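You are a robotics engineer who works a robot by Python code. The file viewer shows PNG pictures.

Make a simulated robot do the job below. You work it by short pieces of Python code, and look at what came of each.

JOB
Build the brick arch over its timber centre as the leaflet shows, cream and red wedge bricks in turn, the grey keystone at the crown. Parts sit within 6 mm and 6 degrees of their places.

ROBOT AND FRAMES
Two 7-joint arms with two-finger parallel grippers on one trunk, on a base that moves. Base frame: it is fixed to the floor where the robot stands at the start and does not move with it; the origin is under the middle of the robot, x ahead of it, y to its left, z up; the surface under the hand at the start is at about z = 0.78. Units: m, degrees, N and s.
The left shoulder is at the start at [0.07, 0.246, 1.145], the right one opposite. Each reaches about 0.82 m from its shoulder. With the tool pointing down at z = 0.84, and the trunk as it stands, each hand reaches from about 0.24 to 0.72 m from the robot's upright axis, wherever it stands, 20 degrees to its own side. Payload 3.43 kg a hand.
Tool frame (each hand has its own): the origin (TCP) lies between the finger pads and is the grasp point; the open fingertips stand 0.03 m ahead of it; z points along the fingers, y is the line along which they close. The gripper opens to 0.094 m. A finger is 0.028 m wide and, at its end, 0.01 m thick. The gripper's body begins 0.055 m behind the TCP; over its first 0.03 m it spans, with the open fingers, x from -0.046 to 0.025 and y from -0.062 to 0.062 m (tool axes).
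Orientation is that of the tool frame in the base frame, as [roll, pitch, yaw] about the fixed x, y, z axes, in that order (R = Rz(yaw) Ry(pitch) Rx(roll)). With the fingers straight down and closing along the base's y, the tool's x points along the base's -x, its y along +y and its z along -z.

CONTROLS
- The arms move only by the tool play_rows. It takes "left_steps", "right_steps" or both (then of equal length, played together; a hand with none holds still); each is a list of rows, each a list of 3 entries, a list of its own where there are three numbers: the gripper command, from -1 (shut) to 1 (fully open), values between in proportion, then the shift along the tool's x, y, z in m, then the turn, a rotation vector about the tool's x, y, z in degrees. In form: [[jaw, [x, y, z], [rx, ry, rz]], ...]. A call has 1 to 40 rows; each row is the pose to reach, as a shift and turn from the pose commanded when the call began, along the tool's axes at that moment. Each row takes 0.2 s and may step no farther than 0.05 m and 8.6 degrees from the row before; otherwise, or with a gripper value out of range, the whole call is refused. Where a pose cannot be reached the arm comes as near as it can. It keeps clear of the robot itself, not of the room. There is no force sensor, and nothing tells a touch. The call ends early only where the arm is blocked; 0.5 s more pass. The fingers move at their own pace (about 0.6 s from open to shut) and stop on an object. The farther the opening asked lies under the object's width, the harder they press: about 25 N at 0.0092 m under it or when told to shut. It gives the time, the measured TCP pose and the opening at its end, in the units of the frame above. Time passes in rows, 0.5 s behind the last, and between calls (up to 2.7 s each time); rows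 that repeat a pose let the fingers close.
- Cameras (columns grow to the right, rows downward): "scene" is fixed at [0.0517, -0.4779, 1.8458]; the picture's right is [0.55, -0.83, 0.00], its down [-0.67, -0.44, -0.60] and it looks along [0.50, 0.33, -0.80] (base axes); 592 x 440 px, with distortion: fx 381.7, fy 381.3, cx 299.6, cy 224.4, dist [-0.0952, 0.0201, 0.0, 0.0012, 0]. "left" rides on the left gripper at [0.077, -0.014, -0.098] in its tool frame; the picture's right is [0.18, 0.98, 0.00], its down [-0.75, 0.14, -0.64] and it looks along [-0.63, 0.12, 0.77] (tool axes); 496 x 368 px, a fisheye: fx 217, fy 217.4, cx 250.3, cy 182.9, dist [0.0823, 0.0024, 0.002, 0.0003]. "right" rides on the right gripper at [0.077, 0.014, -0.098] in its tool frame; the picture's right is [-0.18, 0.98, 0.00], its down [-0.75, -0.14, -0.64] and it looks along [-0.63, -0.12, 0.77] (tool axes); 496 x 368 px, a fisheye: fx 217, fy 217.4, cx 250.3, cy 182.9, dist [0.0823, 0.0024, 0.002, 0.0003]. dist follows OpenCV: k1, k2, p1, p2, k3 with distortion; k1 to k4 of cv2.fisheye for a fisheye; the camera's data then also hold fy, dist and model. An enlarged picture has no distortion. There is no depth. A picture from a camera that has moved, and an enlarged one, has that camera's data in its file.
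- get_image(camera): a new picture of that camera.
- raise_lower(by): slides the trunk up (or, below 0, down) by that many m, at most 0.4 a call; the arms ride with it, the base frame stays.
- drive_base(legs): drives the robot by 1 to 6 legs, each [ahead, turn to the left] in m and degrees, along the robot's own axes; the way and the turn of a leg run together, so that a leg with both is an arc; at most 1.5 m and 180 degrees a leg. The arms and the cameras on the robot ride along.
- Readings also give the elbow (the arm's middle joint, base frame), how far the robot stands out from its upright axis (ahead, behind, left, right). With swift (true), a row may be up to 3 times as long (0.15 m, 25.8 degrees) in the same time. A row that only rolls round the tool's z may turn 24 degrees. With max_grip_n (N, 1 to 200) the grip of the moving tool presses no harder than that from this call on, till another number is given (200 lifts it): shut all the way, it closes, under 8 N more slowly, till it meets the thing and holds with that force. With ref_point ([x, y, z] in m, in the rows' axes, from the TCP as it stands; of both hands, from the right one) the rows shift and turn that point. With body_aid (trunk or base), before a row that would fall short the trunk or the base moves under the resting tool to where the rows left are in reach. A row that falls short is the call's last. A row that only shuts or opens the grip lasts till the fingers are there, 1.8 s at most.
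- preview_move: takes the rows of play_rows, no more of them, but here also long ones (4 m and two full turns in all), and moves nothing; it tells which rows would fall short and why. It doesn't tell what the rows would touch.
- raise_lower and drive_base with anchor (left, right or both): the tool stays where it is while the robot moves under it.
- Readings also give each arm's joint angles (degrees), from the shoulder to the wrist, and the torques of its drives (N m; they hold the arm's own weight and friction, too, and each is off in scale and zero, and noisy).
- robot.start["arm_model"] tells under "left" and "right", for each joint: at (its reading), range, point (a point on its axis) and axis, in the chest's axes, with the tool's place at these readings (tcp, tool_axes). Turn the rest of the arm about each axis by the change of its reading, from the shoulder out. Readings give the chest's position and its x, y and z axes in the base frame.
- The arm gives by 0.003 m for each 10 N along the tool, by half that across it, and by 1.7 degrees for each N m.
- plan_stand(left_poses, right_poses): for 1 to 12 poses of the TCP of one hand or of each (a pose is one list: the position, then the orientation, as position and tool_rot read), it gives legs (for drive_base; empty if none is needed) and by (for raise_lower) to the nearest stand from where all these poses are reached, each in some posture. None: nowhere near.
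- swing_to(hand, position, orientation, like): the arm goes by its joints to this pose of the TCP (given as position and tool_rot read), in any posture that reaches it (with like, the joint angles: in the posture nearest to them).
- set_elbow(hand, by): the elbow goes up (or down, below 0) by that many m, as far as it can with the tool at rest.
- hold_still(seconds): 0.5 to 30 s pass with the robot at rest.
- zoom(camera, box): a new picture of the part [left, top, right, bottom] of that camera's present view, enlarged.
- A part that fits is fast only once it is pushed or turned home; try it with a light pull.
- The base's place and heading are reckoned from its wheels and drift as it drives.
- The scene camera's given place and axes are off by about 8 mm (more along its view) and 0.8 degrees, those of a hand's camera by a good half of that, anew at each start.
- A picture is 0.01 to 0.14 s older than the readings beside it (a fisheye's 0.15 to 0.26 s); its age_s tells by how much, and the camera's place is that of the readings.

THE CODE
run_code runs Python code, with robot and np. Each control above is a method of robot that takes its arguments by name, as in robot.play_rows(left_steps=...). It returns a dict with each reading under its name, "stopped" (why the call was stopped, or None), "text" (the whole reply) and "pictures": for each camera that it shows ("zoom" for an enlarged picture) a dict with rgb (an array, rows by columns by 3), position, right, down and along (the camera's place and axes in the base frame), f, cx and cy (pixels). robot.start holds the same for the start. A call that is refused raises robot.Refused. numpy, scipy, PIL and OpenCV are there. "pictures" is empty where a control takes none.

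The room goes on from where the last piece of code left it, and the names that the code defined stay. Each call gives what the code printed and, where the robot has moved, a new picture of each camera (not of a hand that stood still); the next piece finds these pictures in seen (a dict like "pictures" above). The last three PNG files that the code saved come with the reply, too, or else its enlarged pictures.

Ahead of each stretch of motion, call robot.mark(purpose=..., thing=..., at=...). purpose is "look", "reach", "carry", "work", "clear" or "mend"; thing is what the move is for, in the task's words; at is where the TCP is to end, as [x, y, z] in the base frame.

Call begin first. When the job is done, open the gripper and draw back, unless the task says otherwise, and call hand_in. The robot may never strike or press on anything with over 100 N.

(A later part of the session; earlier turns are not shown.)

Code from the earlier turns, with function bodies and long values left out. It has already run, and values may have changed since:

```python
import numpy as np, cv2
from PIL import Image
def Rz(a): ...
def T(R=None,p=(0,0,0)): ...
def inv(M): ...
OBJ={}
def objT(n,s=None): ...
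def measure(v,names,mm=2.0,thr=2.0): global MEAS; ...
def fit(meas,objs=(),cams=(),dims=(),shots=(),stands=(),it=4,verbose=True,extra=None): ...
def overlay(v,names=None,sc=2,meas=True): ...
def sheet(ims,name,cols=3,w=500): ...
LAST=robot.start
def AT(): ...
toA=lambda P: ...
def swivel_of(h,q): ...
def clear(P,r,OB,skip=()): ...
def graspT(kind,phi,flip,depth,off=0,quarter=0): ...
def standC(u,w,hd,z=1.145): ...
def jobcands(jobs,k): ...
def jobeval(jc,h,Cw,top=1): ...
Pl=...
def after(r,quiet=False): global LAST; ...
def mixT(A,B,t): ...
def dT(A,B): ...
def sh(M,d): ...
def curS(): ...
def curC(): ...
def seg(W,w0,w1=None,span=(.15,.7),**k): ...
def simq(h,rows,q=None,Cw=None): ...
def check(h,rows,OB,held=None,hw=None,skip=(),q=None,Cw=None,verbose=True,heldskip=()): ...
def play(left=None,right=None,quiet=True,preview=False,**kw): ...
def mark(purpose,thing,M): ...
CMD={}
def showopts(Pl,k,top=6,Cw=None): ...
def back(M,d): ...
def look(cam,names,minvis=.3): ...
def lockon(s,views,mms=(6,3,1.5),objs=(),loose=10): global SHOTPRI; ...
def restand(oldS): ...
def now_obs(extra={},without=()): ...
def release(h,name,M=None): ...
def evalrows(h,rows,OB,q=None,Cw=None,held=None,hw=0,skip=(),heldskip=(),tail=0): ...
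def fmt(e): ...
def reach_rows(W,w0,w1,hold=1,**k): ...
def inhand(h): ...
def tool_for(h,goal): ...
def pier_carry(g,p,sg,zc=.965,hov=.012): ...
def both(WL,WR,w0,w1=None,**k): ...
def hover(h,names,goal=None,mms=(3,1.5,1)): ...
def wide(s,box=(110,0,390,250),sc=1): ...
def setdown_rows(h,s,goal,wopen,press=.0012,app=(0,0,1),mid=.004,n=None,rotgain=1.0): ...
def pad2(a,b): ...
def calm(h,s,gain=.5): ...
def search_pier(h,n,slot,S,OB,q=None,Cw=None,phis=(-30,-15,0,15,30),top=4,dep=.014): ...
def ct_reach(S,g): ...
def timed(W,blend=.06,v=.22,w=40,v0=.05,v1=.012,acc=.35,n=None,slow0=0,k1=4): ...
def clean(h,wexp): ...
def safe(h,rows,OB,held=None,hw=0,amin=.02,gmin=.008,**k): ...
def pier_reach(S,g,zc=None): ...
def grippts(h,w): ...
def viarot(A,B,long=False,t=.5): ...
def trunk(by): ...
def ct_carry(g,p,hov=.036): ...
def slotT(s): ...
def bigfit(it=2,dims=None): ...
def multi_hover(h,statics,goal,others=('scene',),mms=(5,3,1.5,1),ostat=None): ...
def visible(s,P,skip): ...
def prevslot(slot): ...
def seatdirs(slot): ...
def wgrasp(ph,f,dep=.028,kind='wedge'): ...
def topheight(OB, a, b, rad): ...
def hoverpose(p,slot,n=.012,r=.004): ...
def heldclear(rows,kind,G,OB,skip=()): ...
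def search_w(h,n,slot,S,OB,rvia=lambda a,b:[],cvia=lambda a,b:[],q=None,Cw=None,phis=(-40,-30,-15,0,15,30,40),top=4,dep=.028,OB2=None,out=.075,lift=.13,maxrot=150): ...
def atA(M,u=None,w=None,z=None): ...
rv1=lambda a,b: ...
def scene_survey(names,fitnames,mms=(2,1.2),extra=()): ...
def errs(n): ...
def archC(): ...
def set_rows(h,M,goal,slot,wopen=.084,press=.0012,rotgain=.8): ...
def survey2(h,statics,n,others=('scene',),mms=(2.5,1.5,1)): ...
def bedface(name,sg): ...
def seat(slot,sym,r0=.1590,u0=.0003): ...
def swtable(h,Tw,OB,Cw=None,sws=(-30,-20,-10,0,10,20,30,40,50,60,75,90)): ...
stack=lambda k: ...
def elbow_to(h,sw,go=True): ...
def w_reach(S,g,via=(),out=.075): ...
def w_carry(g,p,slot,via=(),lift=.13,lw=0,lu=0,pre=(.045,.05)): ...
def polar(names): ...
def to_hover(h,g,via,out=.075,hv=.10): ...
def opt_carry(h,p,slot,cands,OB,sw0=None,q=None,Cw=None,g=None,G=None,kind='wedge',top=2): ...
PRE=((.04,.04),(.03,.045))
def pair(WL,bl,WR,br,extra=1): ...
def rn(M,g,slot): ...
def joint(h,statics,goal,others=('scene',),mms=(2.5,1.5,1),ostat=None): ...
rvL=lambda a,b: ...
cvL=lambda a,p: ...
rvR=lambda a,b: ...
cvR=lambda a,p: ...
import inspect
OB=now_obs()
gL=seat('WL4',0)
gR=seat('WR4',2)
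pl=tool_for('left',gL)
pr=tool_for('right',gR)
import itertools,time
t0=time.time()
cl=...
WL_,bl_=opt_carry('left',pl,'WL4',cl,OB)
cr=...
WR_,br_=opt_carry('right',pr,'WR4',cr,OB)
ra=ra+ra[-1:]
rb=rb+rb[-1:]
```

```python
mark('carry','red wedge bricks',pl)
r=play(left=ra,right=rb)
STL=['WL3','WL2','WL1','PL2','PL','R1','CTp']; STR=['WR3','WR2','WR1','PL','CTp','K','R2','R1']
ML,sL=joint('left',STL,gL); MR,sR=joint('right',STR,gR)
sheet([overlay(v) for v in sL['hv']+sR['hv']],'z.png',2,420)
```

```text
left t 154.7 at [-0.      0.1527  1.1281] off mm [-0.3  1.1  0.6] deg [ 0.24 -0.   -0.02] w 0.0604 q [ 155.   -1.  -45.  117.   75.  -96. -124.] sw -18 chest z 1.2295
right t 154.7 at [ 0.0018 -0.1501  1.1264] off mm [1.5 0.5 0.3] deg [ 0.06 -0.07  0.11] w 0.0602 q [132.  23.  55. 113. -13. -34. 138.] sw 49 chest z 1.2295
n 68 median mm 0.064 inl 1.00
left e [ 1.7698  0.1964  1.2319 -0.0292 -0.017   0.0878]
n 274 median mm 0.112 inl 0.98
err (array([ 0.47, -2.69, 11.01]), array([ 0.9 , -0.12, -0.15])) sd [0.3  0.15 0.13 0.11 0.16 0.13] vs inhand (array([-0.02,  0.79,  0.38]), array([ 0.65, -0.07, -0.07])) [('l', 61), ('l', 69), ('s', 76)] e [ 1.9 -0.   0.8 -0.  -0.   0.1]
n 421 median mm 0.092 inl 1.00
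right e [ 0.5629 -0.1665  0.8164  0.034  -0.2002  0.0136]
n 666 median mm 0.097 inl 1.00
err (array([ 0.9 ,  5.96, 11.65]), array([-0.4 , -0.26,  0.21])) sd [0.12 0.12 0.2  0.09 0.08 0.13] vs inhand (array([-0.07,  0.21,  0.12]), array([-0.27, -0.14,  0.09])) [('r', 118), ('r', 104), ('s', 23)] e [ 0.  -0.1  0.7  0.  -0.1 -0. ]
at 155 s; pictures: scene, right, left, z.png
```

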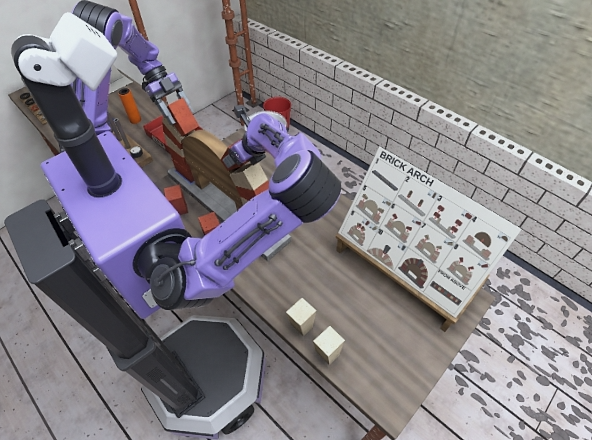

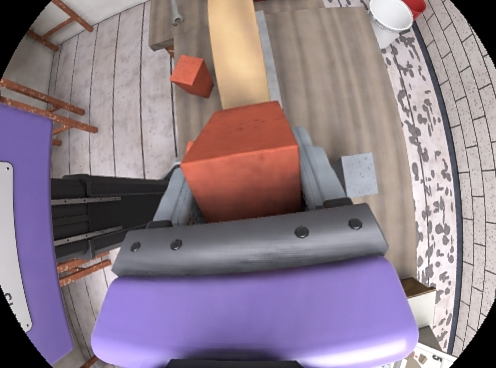

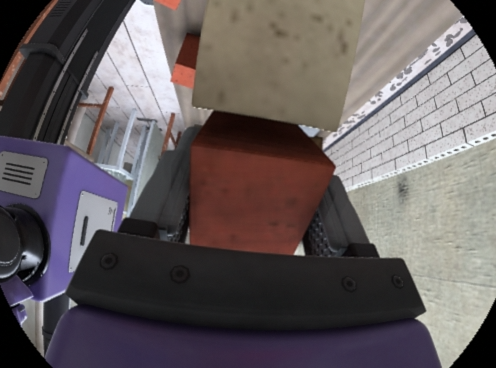

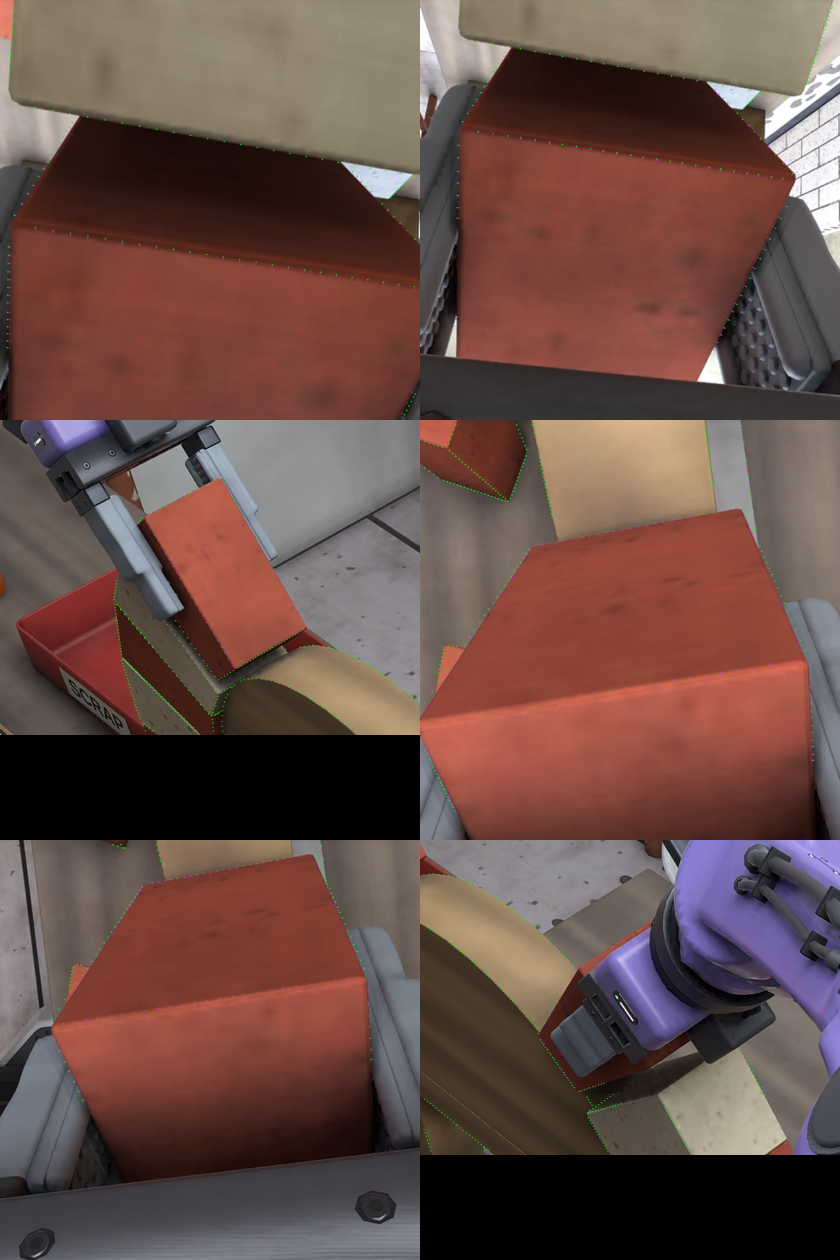

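```python
ra,rb=pad2(set_rows('left',ML,gL,'WL4',rotgain=.6),set_rows('right',MR,gR,'WR4',rotgain=.6))
print(len(ra))
r=play(left=ra,right=rb)
release('left','WL4',gL);release('right','WR4',gR)
sL=survey2('left',STL,'WL4');sR=survey2('right',STR,'WR4')
polar(['WL3','WR3','WL4','WR4'])
sheet([overlay(v) for v in sL['hv']+sR['hv']],'z.png',2,420)
```

```text
6
left t 157.3 at [0.0001 0.1562 1.1158] off mm [0.2 0.5 0.6] deg [ 0.08  0.01 -0.17] w 0.0845 q [ 154.    2.  -45.  117.   75.  -95. -126.] sw -17 chest z 1.2286
right t 157.3 at [-0.0001 -0.1559  1.1128] off mm [ 0.4  1.6 -0.6] deg [0.02 0.07 0.3 ] w 0.0846 q [130.  24.  54. 114. -15. -33. 137.] sw 51 chest z 1.2286
n 85 median mm 0.059 inl 1.00
left e [ 0.8888 -1.2766  0.0084 -0.2082 -0.2484  0.3948]
n 221 median mm 0.090 inl 1.00
WL4 err (array([-0.05, -0.6 ,  0.62]), array([-0.92, -0.07, -0.25])) vs aim [-0.81  0.35 -0.19  0.12  0.68 -0.23] [('left', 58), ('scene', 78)]
n 364 median mm 0.069 inl 0.99
right e [ 0.0442 -0.8005 -0.7673 -0.0045 -0.1312 -0.0014]
n 505 median mm 0.074 inl 0.99
WR4 err (array([-0.38, -0.53,  0.34]), array([-0.2 , -0.26,  0.37])) vs aim [ 0.   -0.68 -0.1  -0.05  0.02  0.45] [('right', 117), ('scene', 24)]
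WL3: radial -0.17 toward-crown -0.10 u -0.69 mm | angle [-0.24 -0.37 -0.18] | gap to centre 0.46
WR3: radial +0.35 toward-crown +0.19 u +0.15 mm | angle [-0.22 -0.42 -0.  ] | gap to centre 0.42
WL4: radial +0.05 toward-crown +0.06 u +0.06 mm | angle [-0.92 -0.07 -0.25] | gap to centre 0.57
WR4: radial +0.61 toward-crown -0.00 u -0.34 mm | angle [-0.2  -0.26  0.37] | gap to centre 0.66
at 157 s; pictures: scene, right, left, z.png
```

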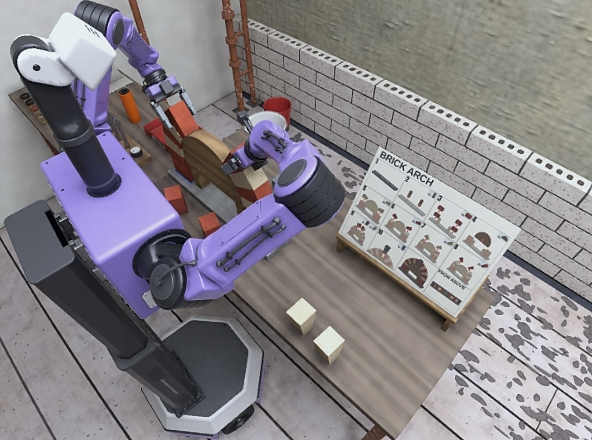

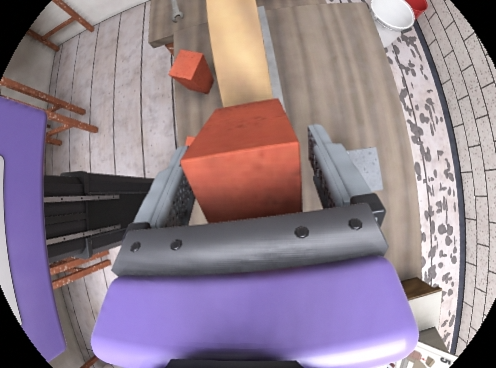

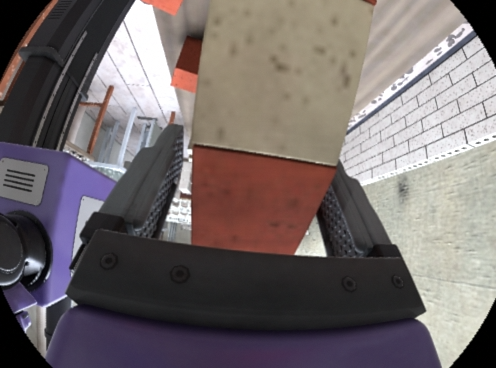

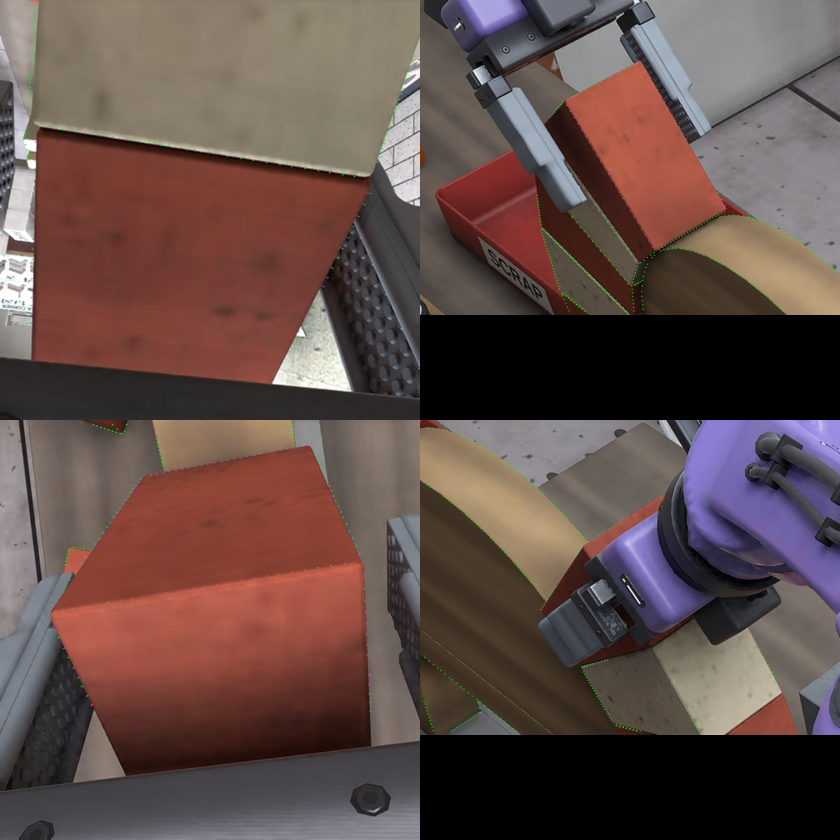

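```python
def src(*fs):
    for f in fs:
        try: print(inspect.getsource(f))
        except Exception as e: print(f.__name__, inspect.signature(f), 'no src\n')
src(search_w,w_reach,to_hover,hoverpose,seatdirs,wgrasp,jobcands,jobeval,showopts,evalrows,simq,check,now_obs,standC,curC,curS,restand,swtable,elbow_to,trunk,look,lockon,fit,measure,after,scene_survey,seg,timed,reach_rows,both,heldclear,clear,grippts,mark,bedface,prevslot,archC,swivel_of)
Image.fromarray(np.zeros((8,8,3),np.uint8)).save('z.png')
```

```text
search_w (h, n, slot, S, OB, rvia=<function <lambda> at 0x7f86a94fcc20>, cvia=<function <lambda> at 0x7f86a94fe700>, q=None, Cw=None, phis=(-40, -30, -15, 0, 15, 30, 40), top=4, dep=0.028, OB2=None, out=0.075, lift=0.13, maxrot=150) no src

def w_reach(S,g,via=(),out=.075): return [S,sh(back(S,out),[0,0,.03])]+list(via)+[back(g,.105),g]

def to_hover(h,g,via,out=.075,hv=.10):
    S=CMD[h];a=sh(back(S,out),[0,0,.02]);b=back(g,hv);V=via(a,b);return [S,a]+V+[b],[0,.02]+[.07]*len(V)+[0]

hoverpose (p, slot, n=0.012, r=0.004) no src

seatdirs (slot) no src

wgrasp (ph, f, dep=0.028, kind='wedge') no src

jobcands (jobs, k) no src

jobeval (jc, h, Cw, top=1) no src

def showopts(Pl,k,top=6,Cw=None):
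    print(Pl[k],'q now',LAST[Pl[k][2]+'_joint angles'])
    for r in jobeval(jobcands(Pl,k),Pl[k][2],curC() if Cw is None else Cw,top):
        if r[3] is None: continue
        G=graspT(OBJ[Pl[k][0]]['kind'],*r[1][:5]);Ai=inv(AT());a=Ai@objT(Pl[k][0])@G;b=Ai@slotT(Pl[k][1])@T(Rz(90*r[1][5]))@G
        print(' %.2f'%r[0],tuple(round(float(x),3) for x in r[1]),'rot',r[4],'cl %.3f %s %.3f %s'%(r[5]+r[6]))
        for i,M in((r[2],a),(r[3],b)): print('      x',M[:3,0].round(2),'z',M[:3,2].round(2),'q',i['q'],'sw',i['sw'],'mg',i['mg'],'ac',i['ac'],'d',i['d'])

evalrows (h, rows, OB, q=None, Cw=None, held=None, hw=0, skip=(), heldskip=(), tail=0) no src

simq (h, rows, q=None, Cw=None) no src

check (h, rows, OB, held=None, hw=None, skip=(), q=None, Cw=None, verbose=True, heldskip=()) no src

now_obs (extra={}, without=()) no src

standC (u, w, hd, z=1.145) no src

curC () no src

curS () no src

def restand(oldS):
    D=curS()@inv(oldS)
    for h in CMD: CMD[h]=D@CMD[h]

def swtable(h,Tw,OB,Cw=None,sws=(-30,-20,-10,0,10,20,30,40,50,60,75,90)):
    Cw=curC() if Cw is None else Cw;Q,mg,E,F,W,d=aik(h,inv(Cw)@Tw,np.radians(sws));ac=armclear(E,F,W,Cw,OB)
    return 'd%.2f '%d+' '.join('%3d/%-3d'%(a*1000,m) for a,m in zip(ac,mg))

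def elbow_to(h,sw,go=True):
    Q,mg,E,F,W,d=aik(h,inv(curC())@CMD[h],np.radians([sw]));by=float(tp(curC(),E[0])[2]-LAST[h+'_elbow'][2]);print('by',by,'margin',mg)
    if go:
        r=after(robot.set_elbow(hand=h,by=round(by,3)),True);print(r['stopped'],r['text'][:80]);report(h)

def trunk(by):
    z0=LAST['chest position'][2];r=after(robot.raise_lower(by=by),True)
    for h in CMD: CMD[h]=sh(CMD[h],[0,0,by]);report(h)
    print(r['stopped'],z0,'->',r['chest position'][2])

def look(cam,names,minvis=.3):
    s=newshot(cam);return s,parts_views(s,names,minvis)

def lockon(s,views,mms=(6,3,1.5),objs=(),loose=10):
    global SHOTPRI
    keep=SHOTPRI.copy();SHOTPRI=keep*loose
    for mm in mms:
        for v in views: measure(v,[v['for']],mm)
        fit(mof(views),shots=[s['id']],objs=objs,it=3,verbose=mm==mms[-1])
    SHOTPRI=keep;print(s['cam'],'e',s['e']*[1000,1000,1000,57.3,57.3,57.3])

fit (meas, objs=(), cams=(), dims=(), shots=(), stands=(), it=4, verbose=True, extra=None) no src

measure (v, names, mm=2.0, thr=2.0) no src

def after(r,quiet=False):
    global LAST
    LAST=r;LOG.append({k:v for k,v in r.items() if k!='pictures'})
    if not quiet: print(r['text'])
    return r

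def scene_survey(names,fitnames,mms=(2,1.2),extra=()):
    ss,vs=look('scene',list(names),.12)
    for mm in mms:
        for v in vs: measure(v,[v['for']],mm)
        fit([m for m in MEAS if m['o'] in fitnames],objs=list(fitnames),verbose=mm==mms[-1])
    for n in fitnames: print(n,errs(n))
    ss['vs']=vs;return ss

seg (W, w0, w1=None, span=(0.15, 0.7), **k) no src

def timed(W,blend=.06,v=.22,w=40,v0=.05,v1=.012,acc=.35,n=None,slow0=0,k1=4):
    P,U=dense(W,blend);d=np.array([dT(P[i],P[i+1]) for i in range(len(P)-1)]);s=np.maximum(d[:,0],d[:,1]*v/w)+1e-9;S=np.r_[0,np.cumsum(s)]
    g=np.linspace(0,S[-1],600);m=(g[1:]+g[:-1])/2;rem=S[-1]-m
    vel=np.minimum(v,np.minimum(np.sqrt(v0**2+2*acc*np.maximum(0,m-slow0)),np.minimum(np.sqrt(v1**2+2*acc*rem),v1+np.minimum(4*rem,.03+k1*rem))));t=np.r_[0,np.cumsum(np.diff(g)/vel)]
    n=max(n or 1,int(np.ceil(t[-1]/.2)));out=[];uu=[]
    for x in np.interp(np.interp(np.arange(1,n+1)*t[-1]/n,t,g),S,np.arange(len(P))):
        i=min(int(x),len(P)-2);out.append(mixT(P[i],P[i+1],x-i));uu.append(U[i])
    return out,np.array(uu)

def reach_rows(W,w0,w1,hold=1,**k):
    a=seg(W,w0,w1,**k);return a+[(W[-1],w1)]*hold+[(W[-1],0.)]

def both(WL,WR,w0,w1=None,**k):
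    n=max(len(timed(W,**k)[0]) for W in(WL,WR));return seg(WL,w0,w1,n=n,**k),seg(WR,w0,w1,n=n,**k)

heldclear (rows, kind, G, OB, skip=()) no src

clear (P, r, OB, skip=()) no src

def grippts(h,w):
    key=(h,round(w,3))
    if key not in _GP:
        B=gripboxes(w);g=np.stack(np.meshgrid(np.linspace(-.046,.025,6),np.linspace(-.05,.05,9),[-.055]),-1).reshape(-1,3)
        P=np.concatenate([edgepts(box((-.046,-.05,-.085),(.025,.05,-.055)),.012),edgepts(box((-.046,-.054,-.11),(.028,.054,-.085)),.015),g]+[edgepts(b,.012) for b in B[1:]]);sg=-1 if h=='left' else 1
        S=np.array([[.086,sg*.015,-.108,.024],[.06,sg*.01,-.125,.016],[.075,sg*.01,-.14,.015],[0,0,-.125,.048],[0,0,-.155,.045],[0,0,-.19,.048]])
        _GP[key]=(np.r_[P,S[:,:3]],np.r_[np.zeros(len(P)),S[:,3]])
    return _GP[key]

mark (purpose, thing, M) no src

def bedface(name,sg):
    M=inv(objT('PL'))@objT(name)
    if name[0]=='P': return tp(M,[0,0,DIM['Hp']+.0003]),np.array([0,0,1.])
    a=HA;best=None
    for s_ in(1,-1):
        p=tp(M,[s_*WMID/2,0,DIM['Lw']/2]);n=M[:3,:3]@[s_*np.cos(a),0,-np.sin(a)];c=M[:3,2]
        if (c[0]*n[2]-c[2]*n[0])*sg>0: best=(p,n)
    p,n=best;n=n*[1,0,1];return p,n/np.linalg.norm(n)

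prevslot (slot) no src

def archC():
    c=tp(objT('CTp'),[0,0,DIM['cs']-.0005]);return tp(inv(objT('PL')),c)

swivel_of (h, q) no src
at 157 s; pictures: z.png
```

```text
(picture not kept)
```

```python
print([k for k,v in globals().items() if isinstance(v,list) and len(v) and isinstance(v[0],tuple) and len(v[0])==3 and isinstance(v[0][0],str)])
print(Pl if 'Pl' in globals() else None)
print([ (n,o.get('gone',False)) for n,o in OBJ.items() if not n.startswith('tmp')])
import dis
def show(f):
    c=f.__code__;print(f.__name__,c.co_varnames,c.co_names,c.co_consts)
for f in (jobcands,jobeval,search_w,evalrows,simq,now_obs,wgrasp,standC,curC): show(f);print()
Image.fromarray(np.zeros((8,8,3),np.uint8)).save('z.png')
```

```text
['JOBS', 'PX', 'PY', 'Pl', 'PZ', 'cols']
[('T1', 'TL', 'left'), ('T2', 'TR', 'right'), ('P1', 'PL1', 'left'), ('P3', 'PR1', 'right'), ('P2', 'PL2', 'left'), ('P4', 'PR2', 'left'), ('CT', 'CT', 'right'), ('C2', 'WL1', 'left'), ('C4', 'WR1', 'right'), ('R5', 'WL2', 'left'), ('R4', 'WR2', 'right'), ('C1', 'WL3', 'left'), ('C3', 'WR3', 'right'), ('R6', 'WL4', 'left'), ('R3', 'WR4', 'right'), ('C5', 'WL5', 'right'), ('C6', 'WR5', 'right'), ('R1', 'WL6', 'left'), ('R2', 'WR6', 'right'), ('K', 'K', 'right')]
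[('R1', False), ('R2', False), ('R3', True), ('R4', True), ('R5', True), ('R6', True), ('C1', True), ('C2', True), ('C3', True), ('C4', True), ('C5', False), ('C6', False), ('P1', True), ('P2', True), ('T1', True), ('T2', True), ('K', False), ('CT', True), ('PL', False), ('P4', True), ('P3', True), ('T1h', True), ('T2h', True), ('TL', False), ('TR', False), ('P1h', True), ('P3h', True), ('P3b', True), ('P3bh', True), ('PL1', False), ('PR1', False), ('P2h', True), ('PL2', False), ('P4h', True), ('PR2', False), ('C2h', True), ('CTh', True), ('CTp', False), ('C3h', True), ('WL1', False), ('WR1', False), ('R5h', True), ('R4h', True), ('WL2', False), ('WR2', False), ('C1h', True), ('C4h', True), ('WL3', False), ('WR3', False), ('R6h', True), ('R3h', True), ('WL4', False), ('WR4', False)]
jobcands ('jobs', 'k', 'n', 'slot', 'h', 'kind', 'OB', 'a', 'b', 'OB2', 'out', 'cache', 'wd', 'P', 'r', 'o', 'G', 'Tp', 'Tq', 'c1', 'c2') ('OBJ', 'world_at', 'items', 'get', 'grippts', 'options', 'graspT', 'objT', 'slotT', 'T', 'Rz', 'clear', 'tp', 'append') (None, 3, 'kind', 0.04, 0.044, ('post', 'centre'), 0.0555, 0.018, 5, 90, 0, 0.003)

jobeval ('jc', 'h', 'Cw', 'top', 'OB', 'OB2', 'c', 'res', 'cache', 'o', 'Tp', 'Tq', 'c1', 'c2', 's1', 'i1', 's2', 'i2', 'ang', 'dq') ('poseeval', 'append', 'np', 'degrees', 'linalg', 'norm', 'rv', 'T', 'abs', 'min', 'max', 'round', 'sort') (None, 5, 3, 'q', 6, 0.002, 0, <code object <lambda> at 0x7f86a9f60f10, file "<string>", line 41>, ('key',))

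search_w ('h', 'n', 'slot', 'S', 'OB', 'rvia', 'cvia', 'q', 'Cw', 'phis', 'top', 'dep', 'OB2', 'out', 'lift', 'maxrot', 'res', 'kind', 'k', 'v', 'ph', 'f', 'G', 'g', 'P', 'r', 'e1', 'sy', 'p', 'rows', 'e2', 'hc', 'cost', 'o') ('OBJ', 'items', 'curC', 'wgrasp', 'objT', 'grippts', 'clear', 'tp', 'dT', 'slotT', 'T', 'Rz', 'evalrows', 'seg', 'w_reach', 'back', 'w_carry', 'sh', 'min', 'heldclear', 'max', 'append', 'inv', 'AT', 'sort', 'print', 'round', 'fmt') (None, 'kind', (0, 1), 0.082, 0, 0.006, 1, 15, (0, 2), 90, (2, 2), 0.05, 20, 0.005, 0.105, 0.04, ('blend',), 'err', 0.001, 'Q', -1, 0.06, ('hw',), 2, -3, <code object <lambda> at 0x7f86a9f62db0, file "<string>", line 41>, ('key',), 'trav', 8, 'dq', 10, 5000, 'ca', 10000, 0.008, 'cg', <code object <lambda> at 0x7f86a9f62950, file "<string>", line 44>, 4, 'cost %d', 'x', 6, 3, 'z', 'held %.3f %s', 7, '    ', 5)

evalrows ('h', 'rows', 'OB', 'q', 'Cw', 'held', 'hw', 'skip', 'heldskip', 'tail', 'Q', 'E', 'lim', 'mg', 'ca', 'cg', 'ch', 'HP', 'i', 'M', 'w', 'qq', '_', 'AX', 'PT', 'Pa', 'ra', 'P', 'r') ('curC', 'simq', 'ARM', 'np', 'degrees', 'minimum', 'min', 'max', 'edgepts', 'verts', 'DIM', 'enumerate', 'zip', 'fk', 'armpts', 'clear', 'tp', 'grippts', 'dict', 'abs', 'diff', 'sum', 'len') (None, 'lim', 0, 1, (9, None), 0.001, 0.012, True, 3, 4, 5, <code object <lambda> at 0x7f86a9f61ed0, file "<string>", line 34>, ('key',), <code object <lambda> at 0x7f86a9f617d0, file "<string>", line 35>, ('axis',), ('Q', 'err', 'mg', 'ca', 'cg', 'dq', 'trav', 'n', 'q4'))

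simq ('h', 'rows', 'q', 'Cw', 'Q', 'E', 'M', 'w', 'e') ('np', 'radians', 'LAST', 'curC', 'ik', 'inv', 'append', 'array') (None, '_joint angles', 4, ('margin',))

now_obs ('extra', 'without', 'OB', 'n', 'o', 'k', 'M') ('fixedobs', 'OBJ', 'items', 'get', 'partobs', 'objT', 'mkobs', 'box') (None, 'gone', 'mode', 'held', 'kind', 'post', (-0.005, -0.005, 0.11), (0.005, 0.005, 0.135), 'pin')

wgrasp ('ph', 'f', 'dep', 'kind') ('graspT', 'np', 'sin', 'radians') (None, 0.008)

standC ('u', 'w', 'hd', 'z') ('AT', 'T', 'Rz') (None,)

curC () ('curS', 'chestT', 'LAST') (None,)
at 157 s; pictures: z.png
```

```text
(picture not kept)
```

```python
Ca=inv(AT())@curC();print(Ca[:3,3].round(4),np.degrees(np.arctan2(Ca[1,0],Ca[0,0])))
print((inv(AT())@standC(-.404,-.180,-5.7,1.2286))[:3].round(3));print(Ca[:3].round(3))
base=Pl[:15]
alts={'C5>WL5 r':('C5','WL5','right'),'C6>WL5 r':('C6','WL5','right'),'C5>WR5 r':('C5','WR5','right'),'C6>WR5 r':('C6','WR5','right'),
'R1>WL6 l':('R1','WL6','left'),'R2>WR6 l':('R2','WR6','left'),'R2>WL6 l':('R2','WL6','left'),'R1>WR6 l':('R1','WR6','left'),'R2>WR6 r':('R2','WR6','right'),'K r':('K','K','right'),'K l':('K','K','left')}
JC={}
for k,j in alts.items():
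    P_=list(Pl);idx={'WL5':15,'WR5':16,'WL6':17,'WR6':18,'K':19}[j[1]]
    old=P_[idx]
    for i in range(15,20):
        if P_[i][0]==j[0] and i!=idx: P_[i]=(old[0],)+P_[i][1:]
    P_[idx]=j;JC[k]=jobcands(P_,idx)
for hd in (-5.7,5,12,20,28):
    for z in (1.15,1.229,1.30):
        Cw=standC(-.404,-.180,hd,z)
        print(hd,z,' '.join('%s %.2f'%(k,jobeval(JC[k],alts[k][2],Cw,1)[0][0]) for k in alts))
Image.fromarray(np.zeros((8,8,3),np.uint8)).save('z.png')
```

```text
[-0.4056 -0.1791  1.2286] -5.703822525641109
[[ 0.995  0.099  0.    -0.404]
 [-0.099  0.995  0.    -0.18 ]
 [ 0.     0.     1.     1.229]]
[[ 0.995  0.099  0.    -0.406]
 [-0.099  0.995  0.    -0.179]
 [-0.    -0.     1.     1.229]]
-5.7 1.15 C5>WL5 r -1.19 C6>WL5 r -1.19 C5>WR5 r 0.67 C6>WR5 r 0.70 R1>WL6 l 0.02 R2>WR6 l 0.36 R2>WL6 l 0.29 R1>WR6 l 0.02 R2>WR6 r 0.47 K r 0.74 K l -0.46
-5.7 1.229 C5>WL5 r -0.93 C6>WL5 r -0.96 C5>WR5 r 0.72 C6>WR5 r 0.75 R1>WL6 l 0.16 R2>WR6 l 0.36 R2>WL6 l 0.04 R1>WR6 l 0.30 R2>WR6 r 0.29 K r 0.72 K l -0.12
-5.7 1.3 C5>WL5 r -0.87 C6>WL5 r -0.92 C5>WR5 r 0.75 C6>WR5 r 0.77 R1>WL6 l 0.49 R2>WR6 l 0.24 R2>WL6 l 0.11 R1>WR6 l 0.47 R2>WR6 r 0.11 K r 0.38 K l 0.09
5 1.15 C5>WL5 r -0.36 C6>WL5 r -0.36 C5>WR5 r 0.54 C6>WR5 r 0.69 R1>WL6 l 0.23 R2>WR6 l 0.48 R2>WL6 l 0.48 R1>WR6 l 0.36 R2>WR6 r 0.55 K r 0.74 K l -0.88
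5 1.229 C5>WL5 r -0.28 C6>WL5 r -0.25 C5>WR5 r 0.68 C6>WR5 r 0.69 R1>WL6 l 0.36 R2>WR6 l 0.53 R2>WL6 l 0.65 R1>WR6 l 0.52 R2>WR6 r 0.43 K r 0.77 K l -0.64
5 1.3 C5>WL5 r -0.24 C6>WL5 r -0.25 C5>WR5 r 0.70 C6>WR5 r 0.78 R1>WL6 l 0.69 R2>WR6 l 0.42 R2>WL6 l 0.65 R1>WR6 l 0.81 R2>WR6 r 0.23 K r 0.76 K l -0.66
12 1.15 C5>WL5 r 0.07 C6>WL5 r 0.10 C5>WR5 r 0.56 C6>WR5 r 0.66 R1>WL6 l 0.48 R2>WR6 l 0.58 R2>WL6 l 0.65 R1>WR6 l 0.59 R2>WR6 r 0.38 K r 0.79 K l -0.93
12 1.229 C5>WL5 r 0.12 C6>WL5 r 0.12 C5>WR5 r 0.67 C6>WR5 r 0.69 R1>WL6 l 0.62 R2>WR6 l 0.46 R2>WL6 l 0.72 R1>WR6 l 0.58 R2>WR6 r 0.29 K r 0.79 K l -0.82
12 1.3 C5>WL5 r 0.18 C6>WL5 r 0.16 C5>WR5 r 0.71 C6>WR5 r 0.72 R1>WL6 l 0.83 R2>WR6 l 0.42 R2>WL6 l 0.53 R1>WR6 l 0.90 R2>WR6 r 0.05 K r 0.81 K l -0.87
20 1.15 C5>WL5 r 0.24 C6>WL5 r 0.49 C5>WR5 r 0.41 C6>WR5 r 0.66 R1>WL6 l 0.75 R2>WR6 l 0.80 R2>WL6 l 0.80 R1>WR6 l 0.70 R2>WR6 r 0.35 K r 0.84 K l -0.90
20 1.229 C5>WL5 r 0.50 C6>WL5 r 0.50 C5>WR5 r 0.67 C6>WR5 r 0.67 R1>WL6 l 0.79 R2>WR6 l 0.85 R2>WL6 l 0.85 R1>WR6 l 0.74 R2>WR6 r 0.18 K r 0.85 K l -0.93
20 1.3 C5>WL5 r 0.48 C6>WL5 r 0.49 C5>WR5 r 0.70 C6>WR5 r 0.71 R1>WL6 l 0.89 R2>WR6 l 0.82 R2>WL6 l 0.76 R1>WR6 l 0.86 R2>WR6 r 0.04 K r 0.85 K l -1.18
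28 1.15 C5>WL5 r 0.17 C6>WL5 r 0.47 C5>WR5 r 0.30 C6>WR5 r 0.64 R1>WL6 l 0.81 R2>WR6 l 0.85 R2>WL6 l 0.85 R1>WR6 l 0.75 R2>WR6 r 0.45 K r 0.81 K l -1.07
28 1.229 C5>WL5 r 0.59 C6>WL5 r 0.56 C5>WR5 r 0.65 C6>WR5 r 0.66 R1>WL6 l 0.90 R2>WR6 l 0.83 R2>WL6 l 0.80 R1>WR6 l 0.71 R2>WR6 r 0.18 K r 0.85 K l -1.26
28 1.3 C5>WL5 r 0.54 C6>WL5 r 0.53 C5>WR5 r 0.68 C6>WR5 r 0.68 R1>WL6 l 0.90 R2>WR6 l 0.72 R2>WL6 l 0.66 R1>WR6 l 0.74 R2>WR6 r -0.06 K r 0.84 K l -1.49
at 157 s; pictures: z.png
```

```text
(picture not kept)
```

```python
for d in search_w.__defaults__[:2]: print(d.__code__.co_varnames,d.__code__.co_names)
def opts(key,Cw,top=6):
    n,slot,h=alts[key]
    for r in jobeval(JC[key],h,Cw,top):
        if r[3] is None: continue
        G=graspT(OBJ[n]['kind'],*r[1][:5]);Ai=inv(AT());a=Ai@objT(n)@G;b=Ai@slotT(slot)@T(Rz(90*r[1][5]))@G
        print(' %.2f'%r[0],tuple(round(float(x),3) for x in r[1]),'rot',r[4],'cl %.3f %s %.3f %s'%(r[5]+r[6]))
        for i,M in((r[2],a),(r[3],b)): print('      x',M[:3,0].round(2),'z',M[:3,2].round(2),'q',i['q'],'sw',i['sw'],'mg',i['mg'],'ac',i['ac'],'d',i['d'])
print('q now',LAST['right_joint angles'],(inv(AT())@CMD['right'])[:3].round(2))
for k,Cw in (('C6>WR5 r',curC()),('C5>WR5 r',curC()),('C5>WL5 r',standC(-.405,-.18,22,1.229)),('C6>WL5 r',standC(-.405,-.18,22,1.229))):
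    print(k);opts(k,Cw,4)
for n in ('C5','C6','R1','R2','K'): print(n,(inv(AT())@objT(n))[:3].round(3).tolist())
Image.fromarray(np.zeros((8,8,3),np.uint8)).save('z.png')
```

```text
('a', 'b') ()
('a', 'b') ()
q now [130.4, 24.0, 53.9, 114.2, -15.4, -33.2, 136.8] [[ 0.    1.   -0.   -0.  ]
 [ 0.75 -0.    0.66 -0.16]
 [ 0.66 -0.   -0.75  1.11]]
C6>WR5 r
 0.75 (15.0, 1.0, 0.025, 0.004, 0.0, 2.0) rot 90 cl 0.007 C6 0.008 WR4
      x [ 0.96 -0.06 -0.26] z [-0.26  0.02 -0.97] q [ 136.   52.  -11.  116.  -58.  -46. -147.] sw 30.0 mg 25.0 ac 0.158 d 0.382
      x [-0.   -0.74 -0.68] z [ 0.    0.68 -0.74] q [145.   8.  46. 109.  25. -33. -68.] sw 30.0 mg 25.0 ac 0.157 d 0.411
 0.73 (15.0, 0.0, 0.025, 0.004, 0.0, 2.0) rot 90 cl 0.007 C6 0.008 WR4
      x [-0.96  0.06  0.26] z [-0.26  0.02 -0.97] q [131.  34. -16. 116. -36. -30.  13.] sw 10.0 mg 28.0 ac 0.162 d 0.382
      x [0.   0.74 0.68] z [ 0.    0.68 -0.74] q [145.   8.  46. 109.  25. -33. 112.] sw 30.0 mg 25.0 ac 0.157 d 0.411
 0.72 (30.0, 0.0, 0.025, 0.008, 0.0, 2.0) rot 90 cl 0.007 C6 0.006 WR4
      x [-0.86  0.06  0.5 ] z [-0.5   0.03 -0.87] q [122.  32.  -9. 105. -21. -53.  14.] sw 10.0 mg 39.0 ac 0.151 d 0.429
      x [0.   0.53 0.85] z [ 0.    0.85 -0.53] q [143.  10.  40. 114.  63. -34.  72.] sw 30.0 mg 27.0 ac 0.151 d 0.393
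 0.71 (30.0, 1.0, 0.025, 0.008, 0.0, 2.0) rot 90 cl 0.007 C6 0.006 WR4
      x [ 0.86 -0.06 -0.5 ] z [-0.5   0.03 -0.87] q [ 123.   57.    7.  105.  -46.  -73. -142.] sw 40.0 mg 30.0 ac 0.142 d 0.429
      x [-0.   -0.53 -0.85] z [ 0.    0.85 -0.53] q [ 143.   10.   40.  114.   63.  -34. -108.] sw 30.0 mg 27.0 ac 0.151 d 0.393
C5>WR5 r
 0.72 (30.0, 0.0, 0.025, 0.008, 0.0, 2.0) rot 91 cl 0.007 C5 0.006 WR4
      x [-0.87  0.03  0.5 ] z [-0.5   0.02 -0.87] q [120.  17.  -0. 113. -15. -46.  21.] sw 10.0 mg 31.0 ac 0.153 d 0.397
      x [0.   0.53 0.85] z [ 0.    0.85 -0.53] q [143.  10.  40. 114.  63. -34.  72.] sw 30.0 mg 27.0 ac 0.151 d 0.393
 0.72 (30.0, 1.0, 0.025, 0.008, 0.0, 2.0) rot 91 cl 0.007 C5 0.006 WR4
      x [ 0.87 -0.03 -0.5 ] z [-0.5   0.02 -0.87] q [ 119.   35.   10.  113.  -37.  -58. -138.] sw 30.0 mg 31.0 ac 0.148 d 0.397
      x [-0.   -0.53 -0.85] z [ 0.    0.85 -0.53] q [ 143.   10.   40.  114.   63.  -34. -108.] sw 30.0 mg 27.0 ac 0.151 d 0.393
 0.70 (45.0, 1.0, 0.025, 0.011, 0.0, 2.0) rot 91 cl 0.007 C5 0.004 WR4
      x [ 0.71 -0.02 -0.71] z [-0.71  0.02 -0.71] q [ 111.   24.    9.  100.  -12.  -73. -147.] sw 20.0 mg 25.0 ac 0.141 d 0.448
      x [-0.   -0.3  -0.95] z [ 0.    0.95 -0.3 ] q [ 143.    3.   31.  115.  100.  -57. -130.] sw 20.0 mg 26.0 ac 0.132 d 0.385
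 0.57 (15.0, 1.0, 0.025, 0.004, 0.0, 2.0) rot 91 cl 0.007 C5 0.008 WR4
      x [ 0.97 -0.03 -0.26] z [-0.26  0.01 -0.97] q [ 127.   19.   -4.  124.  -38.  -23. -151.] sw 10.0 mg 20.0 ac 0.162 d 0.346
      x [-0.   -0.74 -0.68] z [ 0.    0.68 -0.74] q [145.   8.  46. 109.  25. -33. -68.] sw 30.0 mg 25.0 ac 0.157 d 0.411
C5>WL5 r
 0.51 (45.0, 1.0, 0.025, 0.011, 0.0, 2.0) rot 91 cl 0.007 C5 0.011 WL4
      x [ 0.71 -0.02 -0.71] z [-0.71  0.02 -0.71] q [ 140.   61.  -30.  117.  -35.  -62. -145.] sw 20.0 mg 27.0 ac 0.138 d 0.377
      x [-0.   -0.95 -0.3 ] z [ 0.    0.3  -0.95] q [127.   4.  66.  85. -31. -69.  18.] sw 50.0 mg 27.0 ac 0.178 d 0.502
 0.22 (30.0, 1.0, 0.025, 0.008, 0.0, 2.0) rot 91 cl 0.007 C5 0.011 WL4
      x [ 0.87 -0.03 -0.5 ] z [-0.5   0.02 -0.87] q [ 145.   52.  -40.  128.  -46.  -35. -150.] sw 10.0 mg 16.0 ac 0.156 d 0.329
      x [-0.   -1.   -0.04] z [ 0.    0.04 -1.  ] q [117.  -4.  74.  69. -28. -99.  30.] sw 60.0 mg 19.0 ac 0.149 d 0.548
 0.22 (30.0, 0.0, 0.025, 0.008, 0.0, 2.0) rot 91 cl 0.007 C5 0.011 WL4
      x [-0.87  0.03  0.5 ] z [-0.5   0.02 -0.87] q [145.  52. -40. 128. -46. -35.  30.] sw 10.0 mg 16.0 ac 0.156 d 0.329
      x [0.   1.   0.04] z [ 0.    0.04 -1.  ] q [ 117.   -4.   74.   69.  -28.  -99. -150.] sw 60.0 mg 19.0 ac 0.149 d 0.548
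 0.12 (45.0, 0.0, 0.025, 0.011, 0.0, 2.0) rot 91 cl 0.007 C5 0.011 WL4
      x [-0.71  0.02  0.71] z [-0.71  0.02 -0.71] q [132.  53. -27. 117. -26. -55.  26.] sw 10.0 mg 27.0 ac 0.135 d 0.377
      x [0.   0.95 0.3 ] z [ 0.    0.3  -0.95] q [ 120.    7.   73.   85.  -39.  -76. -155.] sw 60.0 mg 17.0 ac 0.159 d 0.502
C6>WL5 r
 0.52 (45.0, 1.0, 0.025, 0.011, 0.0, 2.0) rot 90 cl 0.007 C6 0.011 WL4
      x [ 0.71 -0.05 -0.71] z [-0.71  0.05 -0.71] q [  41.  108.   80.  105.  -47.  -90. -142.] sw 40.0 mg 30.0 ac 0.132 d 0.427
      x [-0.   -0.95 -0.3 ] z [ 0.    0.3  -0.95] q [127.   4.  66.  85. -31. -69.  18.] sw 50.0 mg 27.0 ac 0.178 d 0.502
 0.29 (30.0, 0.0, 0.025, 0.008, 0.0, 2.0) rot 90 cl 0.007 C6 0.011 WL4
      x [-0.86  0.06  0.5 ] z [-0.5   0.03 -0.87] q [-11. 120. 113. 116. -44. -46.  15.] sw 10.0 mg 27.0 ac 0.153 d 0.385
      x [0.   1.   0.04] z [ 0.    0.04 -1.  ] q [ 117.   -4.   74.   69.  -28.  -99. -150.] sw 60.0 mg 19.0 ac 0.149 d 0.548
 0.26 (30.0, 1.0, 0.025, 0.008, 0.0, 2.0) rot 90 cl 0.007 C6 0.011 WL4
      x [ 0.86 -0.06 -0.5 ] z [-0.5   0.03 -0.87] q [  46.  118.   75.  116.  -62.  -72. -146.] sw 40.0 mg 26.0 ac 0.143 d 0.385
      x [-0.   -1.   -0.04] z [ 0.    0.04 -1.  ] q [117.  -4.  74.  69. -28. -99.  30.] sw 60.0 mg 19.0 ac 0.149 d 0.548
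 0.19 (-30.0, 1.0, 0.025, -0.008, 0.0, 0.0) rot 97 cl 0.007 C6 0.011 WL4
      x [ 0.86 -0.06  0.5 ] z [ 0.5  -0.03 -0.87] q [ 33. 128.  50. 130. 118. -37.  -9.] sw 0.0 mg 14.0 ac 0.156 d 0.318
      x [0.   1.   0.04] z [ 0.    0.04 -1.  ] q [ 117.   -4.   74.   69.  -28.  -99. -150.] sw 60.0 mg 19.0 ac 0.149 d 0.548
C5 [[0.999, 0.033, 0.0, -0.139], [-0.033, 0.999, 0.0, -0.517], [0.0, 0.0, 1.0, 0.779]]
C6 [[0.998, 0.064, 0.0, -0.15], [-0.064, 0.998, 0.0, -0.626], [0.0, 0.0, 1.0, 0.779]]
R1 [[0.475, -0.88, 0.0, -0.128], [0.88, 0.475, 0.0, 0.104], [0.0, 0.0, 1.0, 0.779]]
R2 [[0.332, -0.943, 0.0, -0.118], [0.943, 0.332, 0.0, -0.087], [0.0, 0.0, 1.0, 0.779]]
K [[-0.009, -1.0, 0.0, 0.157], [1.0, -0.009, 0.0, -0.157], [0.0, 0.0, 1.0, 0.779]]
at 157 s; pictures: z.png
```

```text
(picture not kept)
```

```python
calm('left',sL,.0)
OB=now_obs()
def plan_hover(h,g,cands,OB,q=None,Cw=None,top=3,S=None,hv=.10,w=.084):
    res=[];S=CMD[h] if S is None else S
    for c in cands:
        vias,out=c;a=sh(back(S,out),[0,0,.015]);b=back(g,hv)
        V=[atA(mixT(a,b,t_),u=u_,w=w_,z=z_) for t_,u_,w_,z_ in vias];W=[S,a]+V+[b];bl=[0,.02]+[.08]*len(V)+[0]
        rows=seg(W,w,blend=bl,k1=2);e=evalrows(h,rows,OB,q,Cw)
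        e2=evalrows(h,rows[5:],OB,e['Q'][4],Cw)
        if e['err']<.001: res.append((e['trav']+15*e['dq']+8*e['n']+20000*max(0,.025-e2['cg'][0])+10000*max(0,.035-e['ca'][0]),W,bl,c,e,e2))
    res.sort(key=lambda x:x[0])
    for x in res[:top]: print(h,x[3],'sw %.0f'%np.degrees(swivel_of(h,x[4]['Q'][-1])),fmt(x[4]),'| later hand %.3f %s'%x[5]['cg'])
    return res[0][1],res[0][2],res[0][4]
for ph in (8,15):
    G_=wgrasp(ph,0,.024);g=objT('C6')@G_
    cands=[([(t,u,w,z)],.07) for t in (.35,.5) for u,w,z in ((-.03,-.36,1.14),(-.06,-.40,1.10),(-.06,-.40,1.14))]+[([],.075)]
    W,bl,e=plan_hover('right',g,cands,OB,top=2)
    e1=evalrows('right',seg([W[-1],g],.084),OB,e['Q'][-1]);print('  down',fmt(e1))
    p=slotT('WR5')@T(Rz(180))@G_
    OB2=now_obs(without=('C6',))
    cr=[([(t,u,w,z)],lift,PRE[0]) for t in (.4,.55) for u,w,z in ((-.06,-.40,1.12),(-.05,-.34,1.18),(-.03,-.30,1.22)) for lift in (.10,.14)]
    Wc,blc=opt_carry('right',p,'WR5',cr,OB2,q=e1['Q'][-1],g=g,G=G_)
Image.fromarray(np.zeros((8,8,3),np.uint8)).save('z.png')
```

```text
right ([(0.35, -0.06, -0.4, 1.1)], 0.07) sw 106 n18 err0.000 mg16 dq8 tr367 q4 115 arm 0.217 C6 hand 0.012 WR4 q [141, 116, 32, 127, -63, -128, 65] | later hand 0.046 C6
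right ([(0.35, -0.03, -0.36, 1.14)], 0.07) sw 103 n18 err0.000 mg16 dq9 tr357 q4 115 arm 0.219 C6 hand 0.012 WR4 q [138, 114, 34, 127, -64, -124, 64] | later hand 0.046 C6
  down n6 err0.000 mg17 dq7 tr70 q4 121 arm 0.124 C6 hand 0.012 C6 q [145, 127, 17, 121, -86, -117, 52]
Traceback (most recent call last):
  File "code112", line 22, in <module>
    Wc,blc=opt_carry('right',p,'WR5',cr,OB2,q=e1['Q'][-1],g=g,G=G_)
           ~~~~~~~~~^^^^^^^^^^^^^^^^^^^^^^^^^^^^^^^^^^^^^^^^^^^^^^^
  File "code95", line 16, in opt_carry
    return res[0][1],res[0][2]
           ~~~^^^
IndexError: list index out of range
at 157 s; pictures: none, as the robot has not moved
```

```python
rng=np.random.default_rng(0)
def qs(e): return np.degrees(e['Q'][-1]).round().astype(int).tolist()
def chain_search(h,n,slot,sym,Gs,rv_,cv_,S=None,q=None,Cw=None,N=30,hv=.10,top=4,OB=None,OB2=None):
    S=CMD[h] if S is None else S;OB=now_obs() if OB is None else OB;OB2=now_obs(without=(n,)) if OB2 is None else OB2;res=[];kind=OBJ[n]['kind']
    for it in range(N):
        key=list(Gs)[rng.integers(len(Gs))];G=Gs[key];g=objT(n)@G;p=slotT(slot)@T(Rz(90*sym))@G
        a=sh(back(S,.07),[0,0,.015]);b=back(g,hv);v1=rv_();V=[atA(mixT(a,b,t_),u=u_,w=w_,z=z_) for t_,u_,w_,z_ in v1];W=[S,a]+V+[b];bl=[0,.02]+[.08]*len(V)+[0]
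        rows=seg(W,.084,blend=bl,k1=2);e=evalrows(h,rows+seg([b,g],.084),OB,q,Cw)
        if e['err']>.001 or e['cg'][0]<.008: continue
        e2=evalrows(h,rows[5:],OB,e['Q'][4],Cw)
        for j in range(2):
            v2,lift=cv_();V=[atA(mixT(g,p,t_),u=u_,w=w_,z=z_) for t_,u_,w_,z_ in v2];W2=w_carry(g,p,slot,V,lift,pre=PRE[0]);bl2=[0,.04]+[.08]*len(V)+[.03,0]
            r2=seg(W2,0,blend=bl2,k1=1.5);hc=min(heldclear(r2[1:-4],kind,G,OB2),key=lambda x:x[0])
            if hc[0]<.012: continue
            f=evalrows(h,r2,OB2,e['Q'][-1],Cw,hw=.06)
            if f['err']>.001: continue
            cost=e['trav']+f['trav']+15*(e['dq']+f['dq'])+8*(e['n']+f['n'])+20000*max(0,.025-e2['cg'][0])+20000*max(0,.022-hc[0])+20000*max(0,.02-f['cg'][0])+10000*max(0,.035-min(e['ca'][0],f['ca'][0]))+10*max(0,12-min(e['mg'],f['mg']))
            res.append(dict(cost=cost,key=key,v1=v1,v2=v2,lift=lift,e=e,e2=e2,f=f,hc=hc,W=W,bl=bl,G=G,g=g))
    res.sort(key=lambda x:x['cost'])
    for x in res[:top]:
        print(n,'cost %d'%x['cost'],x['key'],np.round(x['v1'],2).tolist(),np.round(x['v2'],2).tolist(),'lift %.2f'%x['lift'],'later hand %.3f %s'%x['e2']['cg'],'held %.3f %s'%x['hc'])
        print('    sw %.0f'%np.degrees(swivel_of(h,x['e']['Q'][-1])),fmt(x['e']));print('    sw %.0f'%np.degrees(swivel_of(h,x['f']['Q'][-1])),fmt(x['f']))
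    return res
U=rng.uniform
rv1=lambda:[(U(.25,.7),U(-.1,.06),U(-.44,-.32),U(1.0,1.16))]
cv1=lambda:([(U(.3,.7),U(-.12,.04),U(-.46,-.32),U(1.04,1.2))],U(.08,.14))
Gs={ph:wgrasp(ph,0,.024) for ph in (10,20,30)}
t0=time.time()
R5=chain_search('right','C5','WR5',2,Gs,rv1,cv1,N=40);print(time.time()-t0)
R6=chain_search('right','C6','WR5',2,Gs,rv1,cv1,N=40)
Image.fromarray(np.zeros((8,8,3),np.uint8)).save('z.png')
```

```text
14.793553590774536
at 157 s; pictures: z.png
```

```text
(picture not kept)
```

```python
h='right';OB=now_obs()
for n,ph in (('C5',20),('C5',30),('C6',15)):
    G=wgrasp(ph,0,.024);g=objT(n)@G;p=slotT('WR5')@T(Rz(180))@G;S=CMD[h]
    print(n,ph,(inv(AT())@g)[:3].round(2).tolist(),(inv(AT())@p)[:3].round(2).tolist())
    a=sh(back(S,.07),[0,0,.015]);b=back(g,.1);V=[atA(mixT(a,b,.5),u=.02,w=-.38,z=1.05)];W=[S,a]+V+[b];bl=[0,.02,.08,0]
    rows=seg(W,.084,blend=bl,k1=2)+seg([b,g],.084);e=evalrows(h,rows,OB);print(fmt(e));print(np.degrees(e['Q'][::3]).round().astype(int))
    V=[atA(mixT(g,p,.5),u=-.03,w=-.38,z=1.14)];W2=w_carry(g,p,'WR5',V,.12,pre=PRE[0]);r2=seg(W2,0,blend=[0,.04,.08,.03,0],k1=1.5)
    f=evalrows(h,r2,now_obs(without=(n,)),e['Q'][-1],hw=.06);print(fmt(f),min(heldclear(r2[1:-4],'wedge',G,now_obs(without=(n,))),key=lambda x:x[0]))
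Image.fromarray(np.zeros((8,8,3),np.uint8)).save('z.png')
```

```text
C5 20 [[-0.94, 0.03, -0.34, -0.14], [0.03, 1.0, 0.01, -0.52], [0.34, 0.0, -0.94, 0.85]] [[0.0, 1.0, 0.0, 0.0], [0.67, -0.0, 0.74, -0.11], [0.74, -0.0, -0.67, 1.14]]
n23 err0.000 mg21 dq9 tr348 q4 105 arm 0.140 C5 hand 0.012 WR4 q [105, 68, 37, 121, -68, -80, 66]
[[132  26  54 115 -14 -36 138]
 [133  39  54 113 -11 -57 130]
 [123  45  52 106 -13 -78 108]
 [119  52  48 108 -24 -89  90]
 [120  65  42 119 -42 -94  76]
 [120  71  39 123 -50 -97  71]
 [113  71  38 123 -59 -90  69]
 [105  69  37 121 -68 -80  67]]
n21 err0.000 mg13 dq10 tr393 q4 108 arm 0.158 WR4 hand 0.009 WR4 q [132, 18, 58, 110, -5, -31, 133] (np.float64(-0.018579573257322502), 'WR4')
C5 30 [[-0.87, 0.03, -0.5, -0.14], [0.03, 1.0, 0.02, -0.52], [0.5, 0.0, -0.87, 0.85]] [[0.0, 1.0, 0.0, 0.0], [0.53, -0.0, 0.85, -0.11], [0.85, -0.0, -0.53, 1.14]]
n23 err0.000 mg29 dq9 tr327 q4 101 arm 0.132 C5 hand 0.012 WR4 q [99, 63, 42, 114, -55, -88, 65]
[[ 132   26   54  115  -14  -36  138]
 [ 132   40   55  113  -10  -58  130]
 [ 120   45   53  104   -9  -81  108]
 [ 115   50   50  102  -16  -95   90]
 [ 112   58   46  109  -31 -101   75]
 [ 111   61   45  112  -38 -102   69]
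 [ 106   63   43  113  -46  -96   67]
 [  99   63   42  114  -54  -88   65]]
n21 err0.000 mg21 dq10 tr363 q4 109 arm 0.152 WR4 hand 0.010 WR4 q [125, 24, 60, 112, 0, -24, 118] (np.float64(-0.01891216870619238), 'WR4')
C6 15 [[-0.96, 0.06, -0.26, -0.15], [0.06, 1.0, 0.02, -0.63], [0.26, 0.0, -0.97, 0.85]] [[0.0, 1.0, 0.0, 0.0], [0.74, -0.0, 0.68, -0.11], [0.68, -0.0, -0.74, 1.14]]
n24 err0.000 mg23 dq9 tr431 q4 107 arm 0.139 C6 hand 0.012 WR4 q [126, 93, 21, 117, -74, -89, 51]
[[ 132   26   54  115  -14  -36  138]
 [ 133   39   54  114  -11  -57  130]
 [ 124   46   51  108  -16  -76  108]
 [ 123   58   45  111  -27  -88   90]
 [ 128   79   37  118  -44 -102   75]
 [ 130   95   36  120  -55 -114   64]
 [ 129   98   34  120  -60 -112   60]
 [ 126   94   23  117  -73  -93   52]]
n22 err0.000 mg17 dq12 tr463 q4 106 arm 0.159 WR4 hand 0.005 WR4 q [131, 18, 62, 108, -16, -36, 147] (np.float64(-0.022426668411516516), 'WR4')
at 157 s; pictures: z.png
```

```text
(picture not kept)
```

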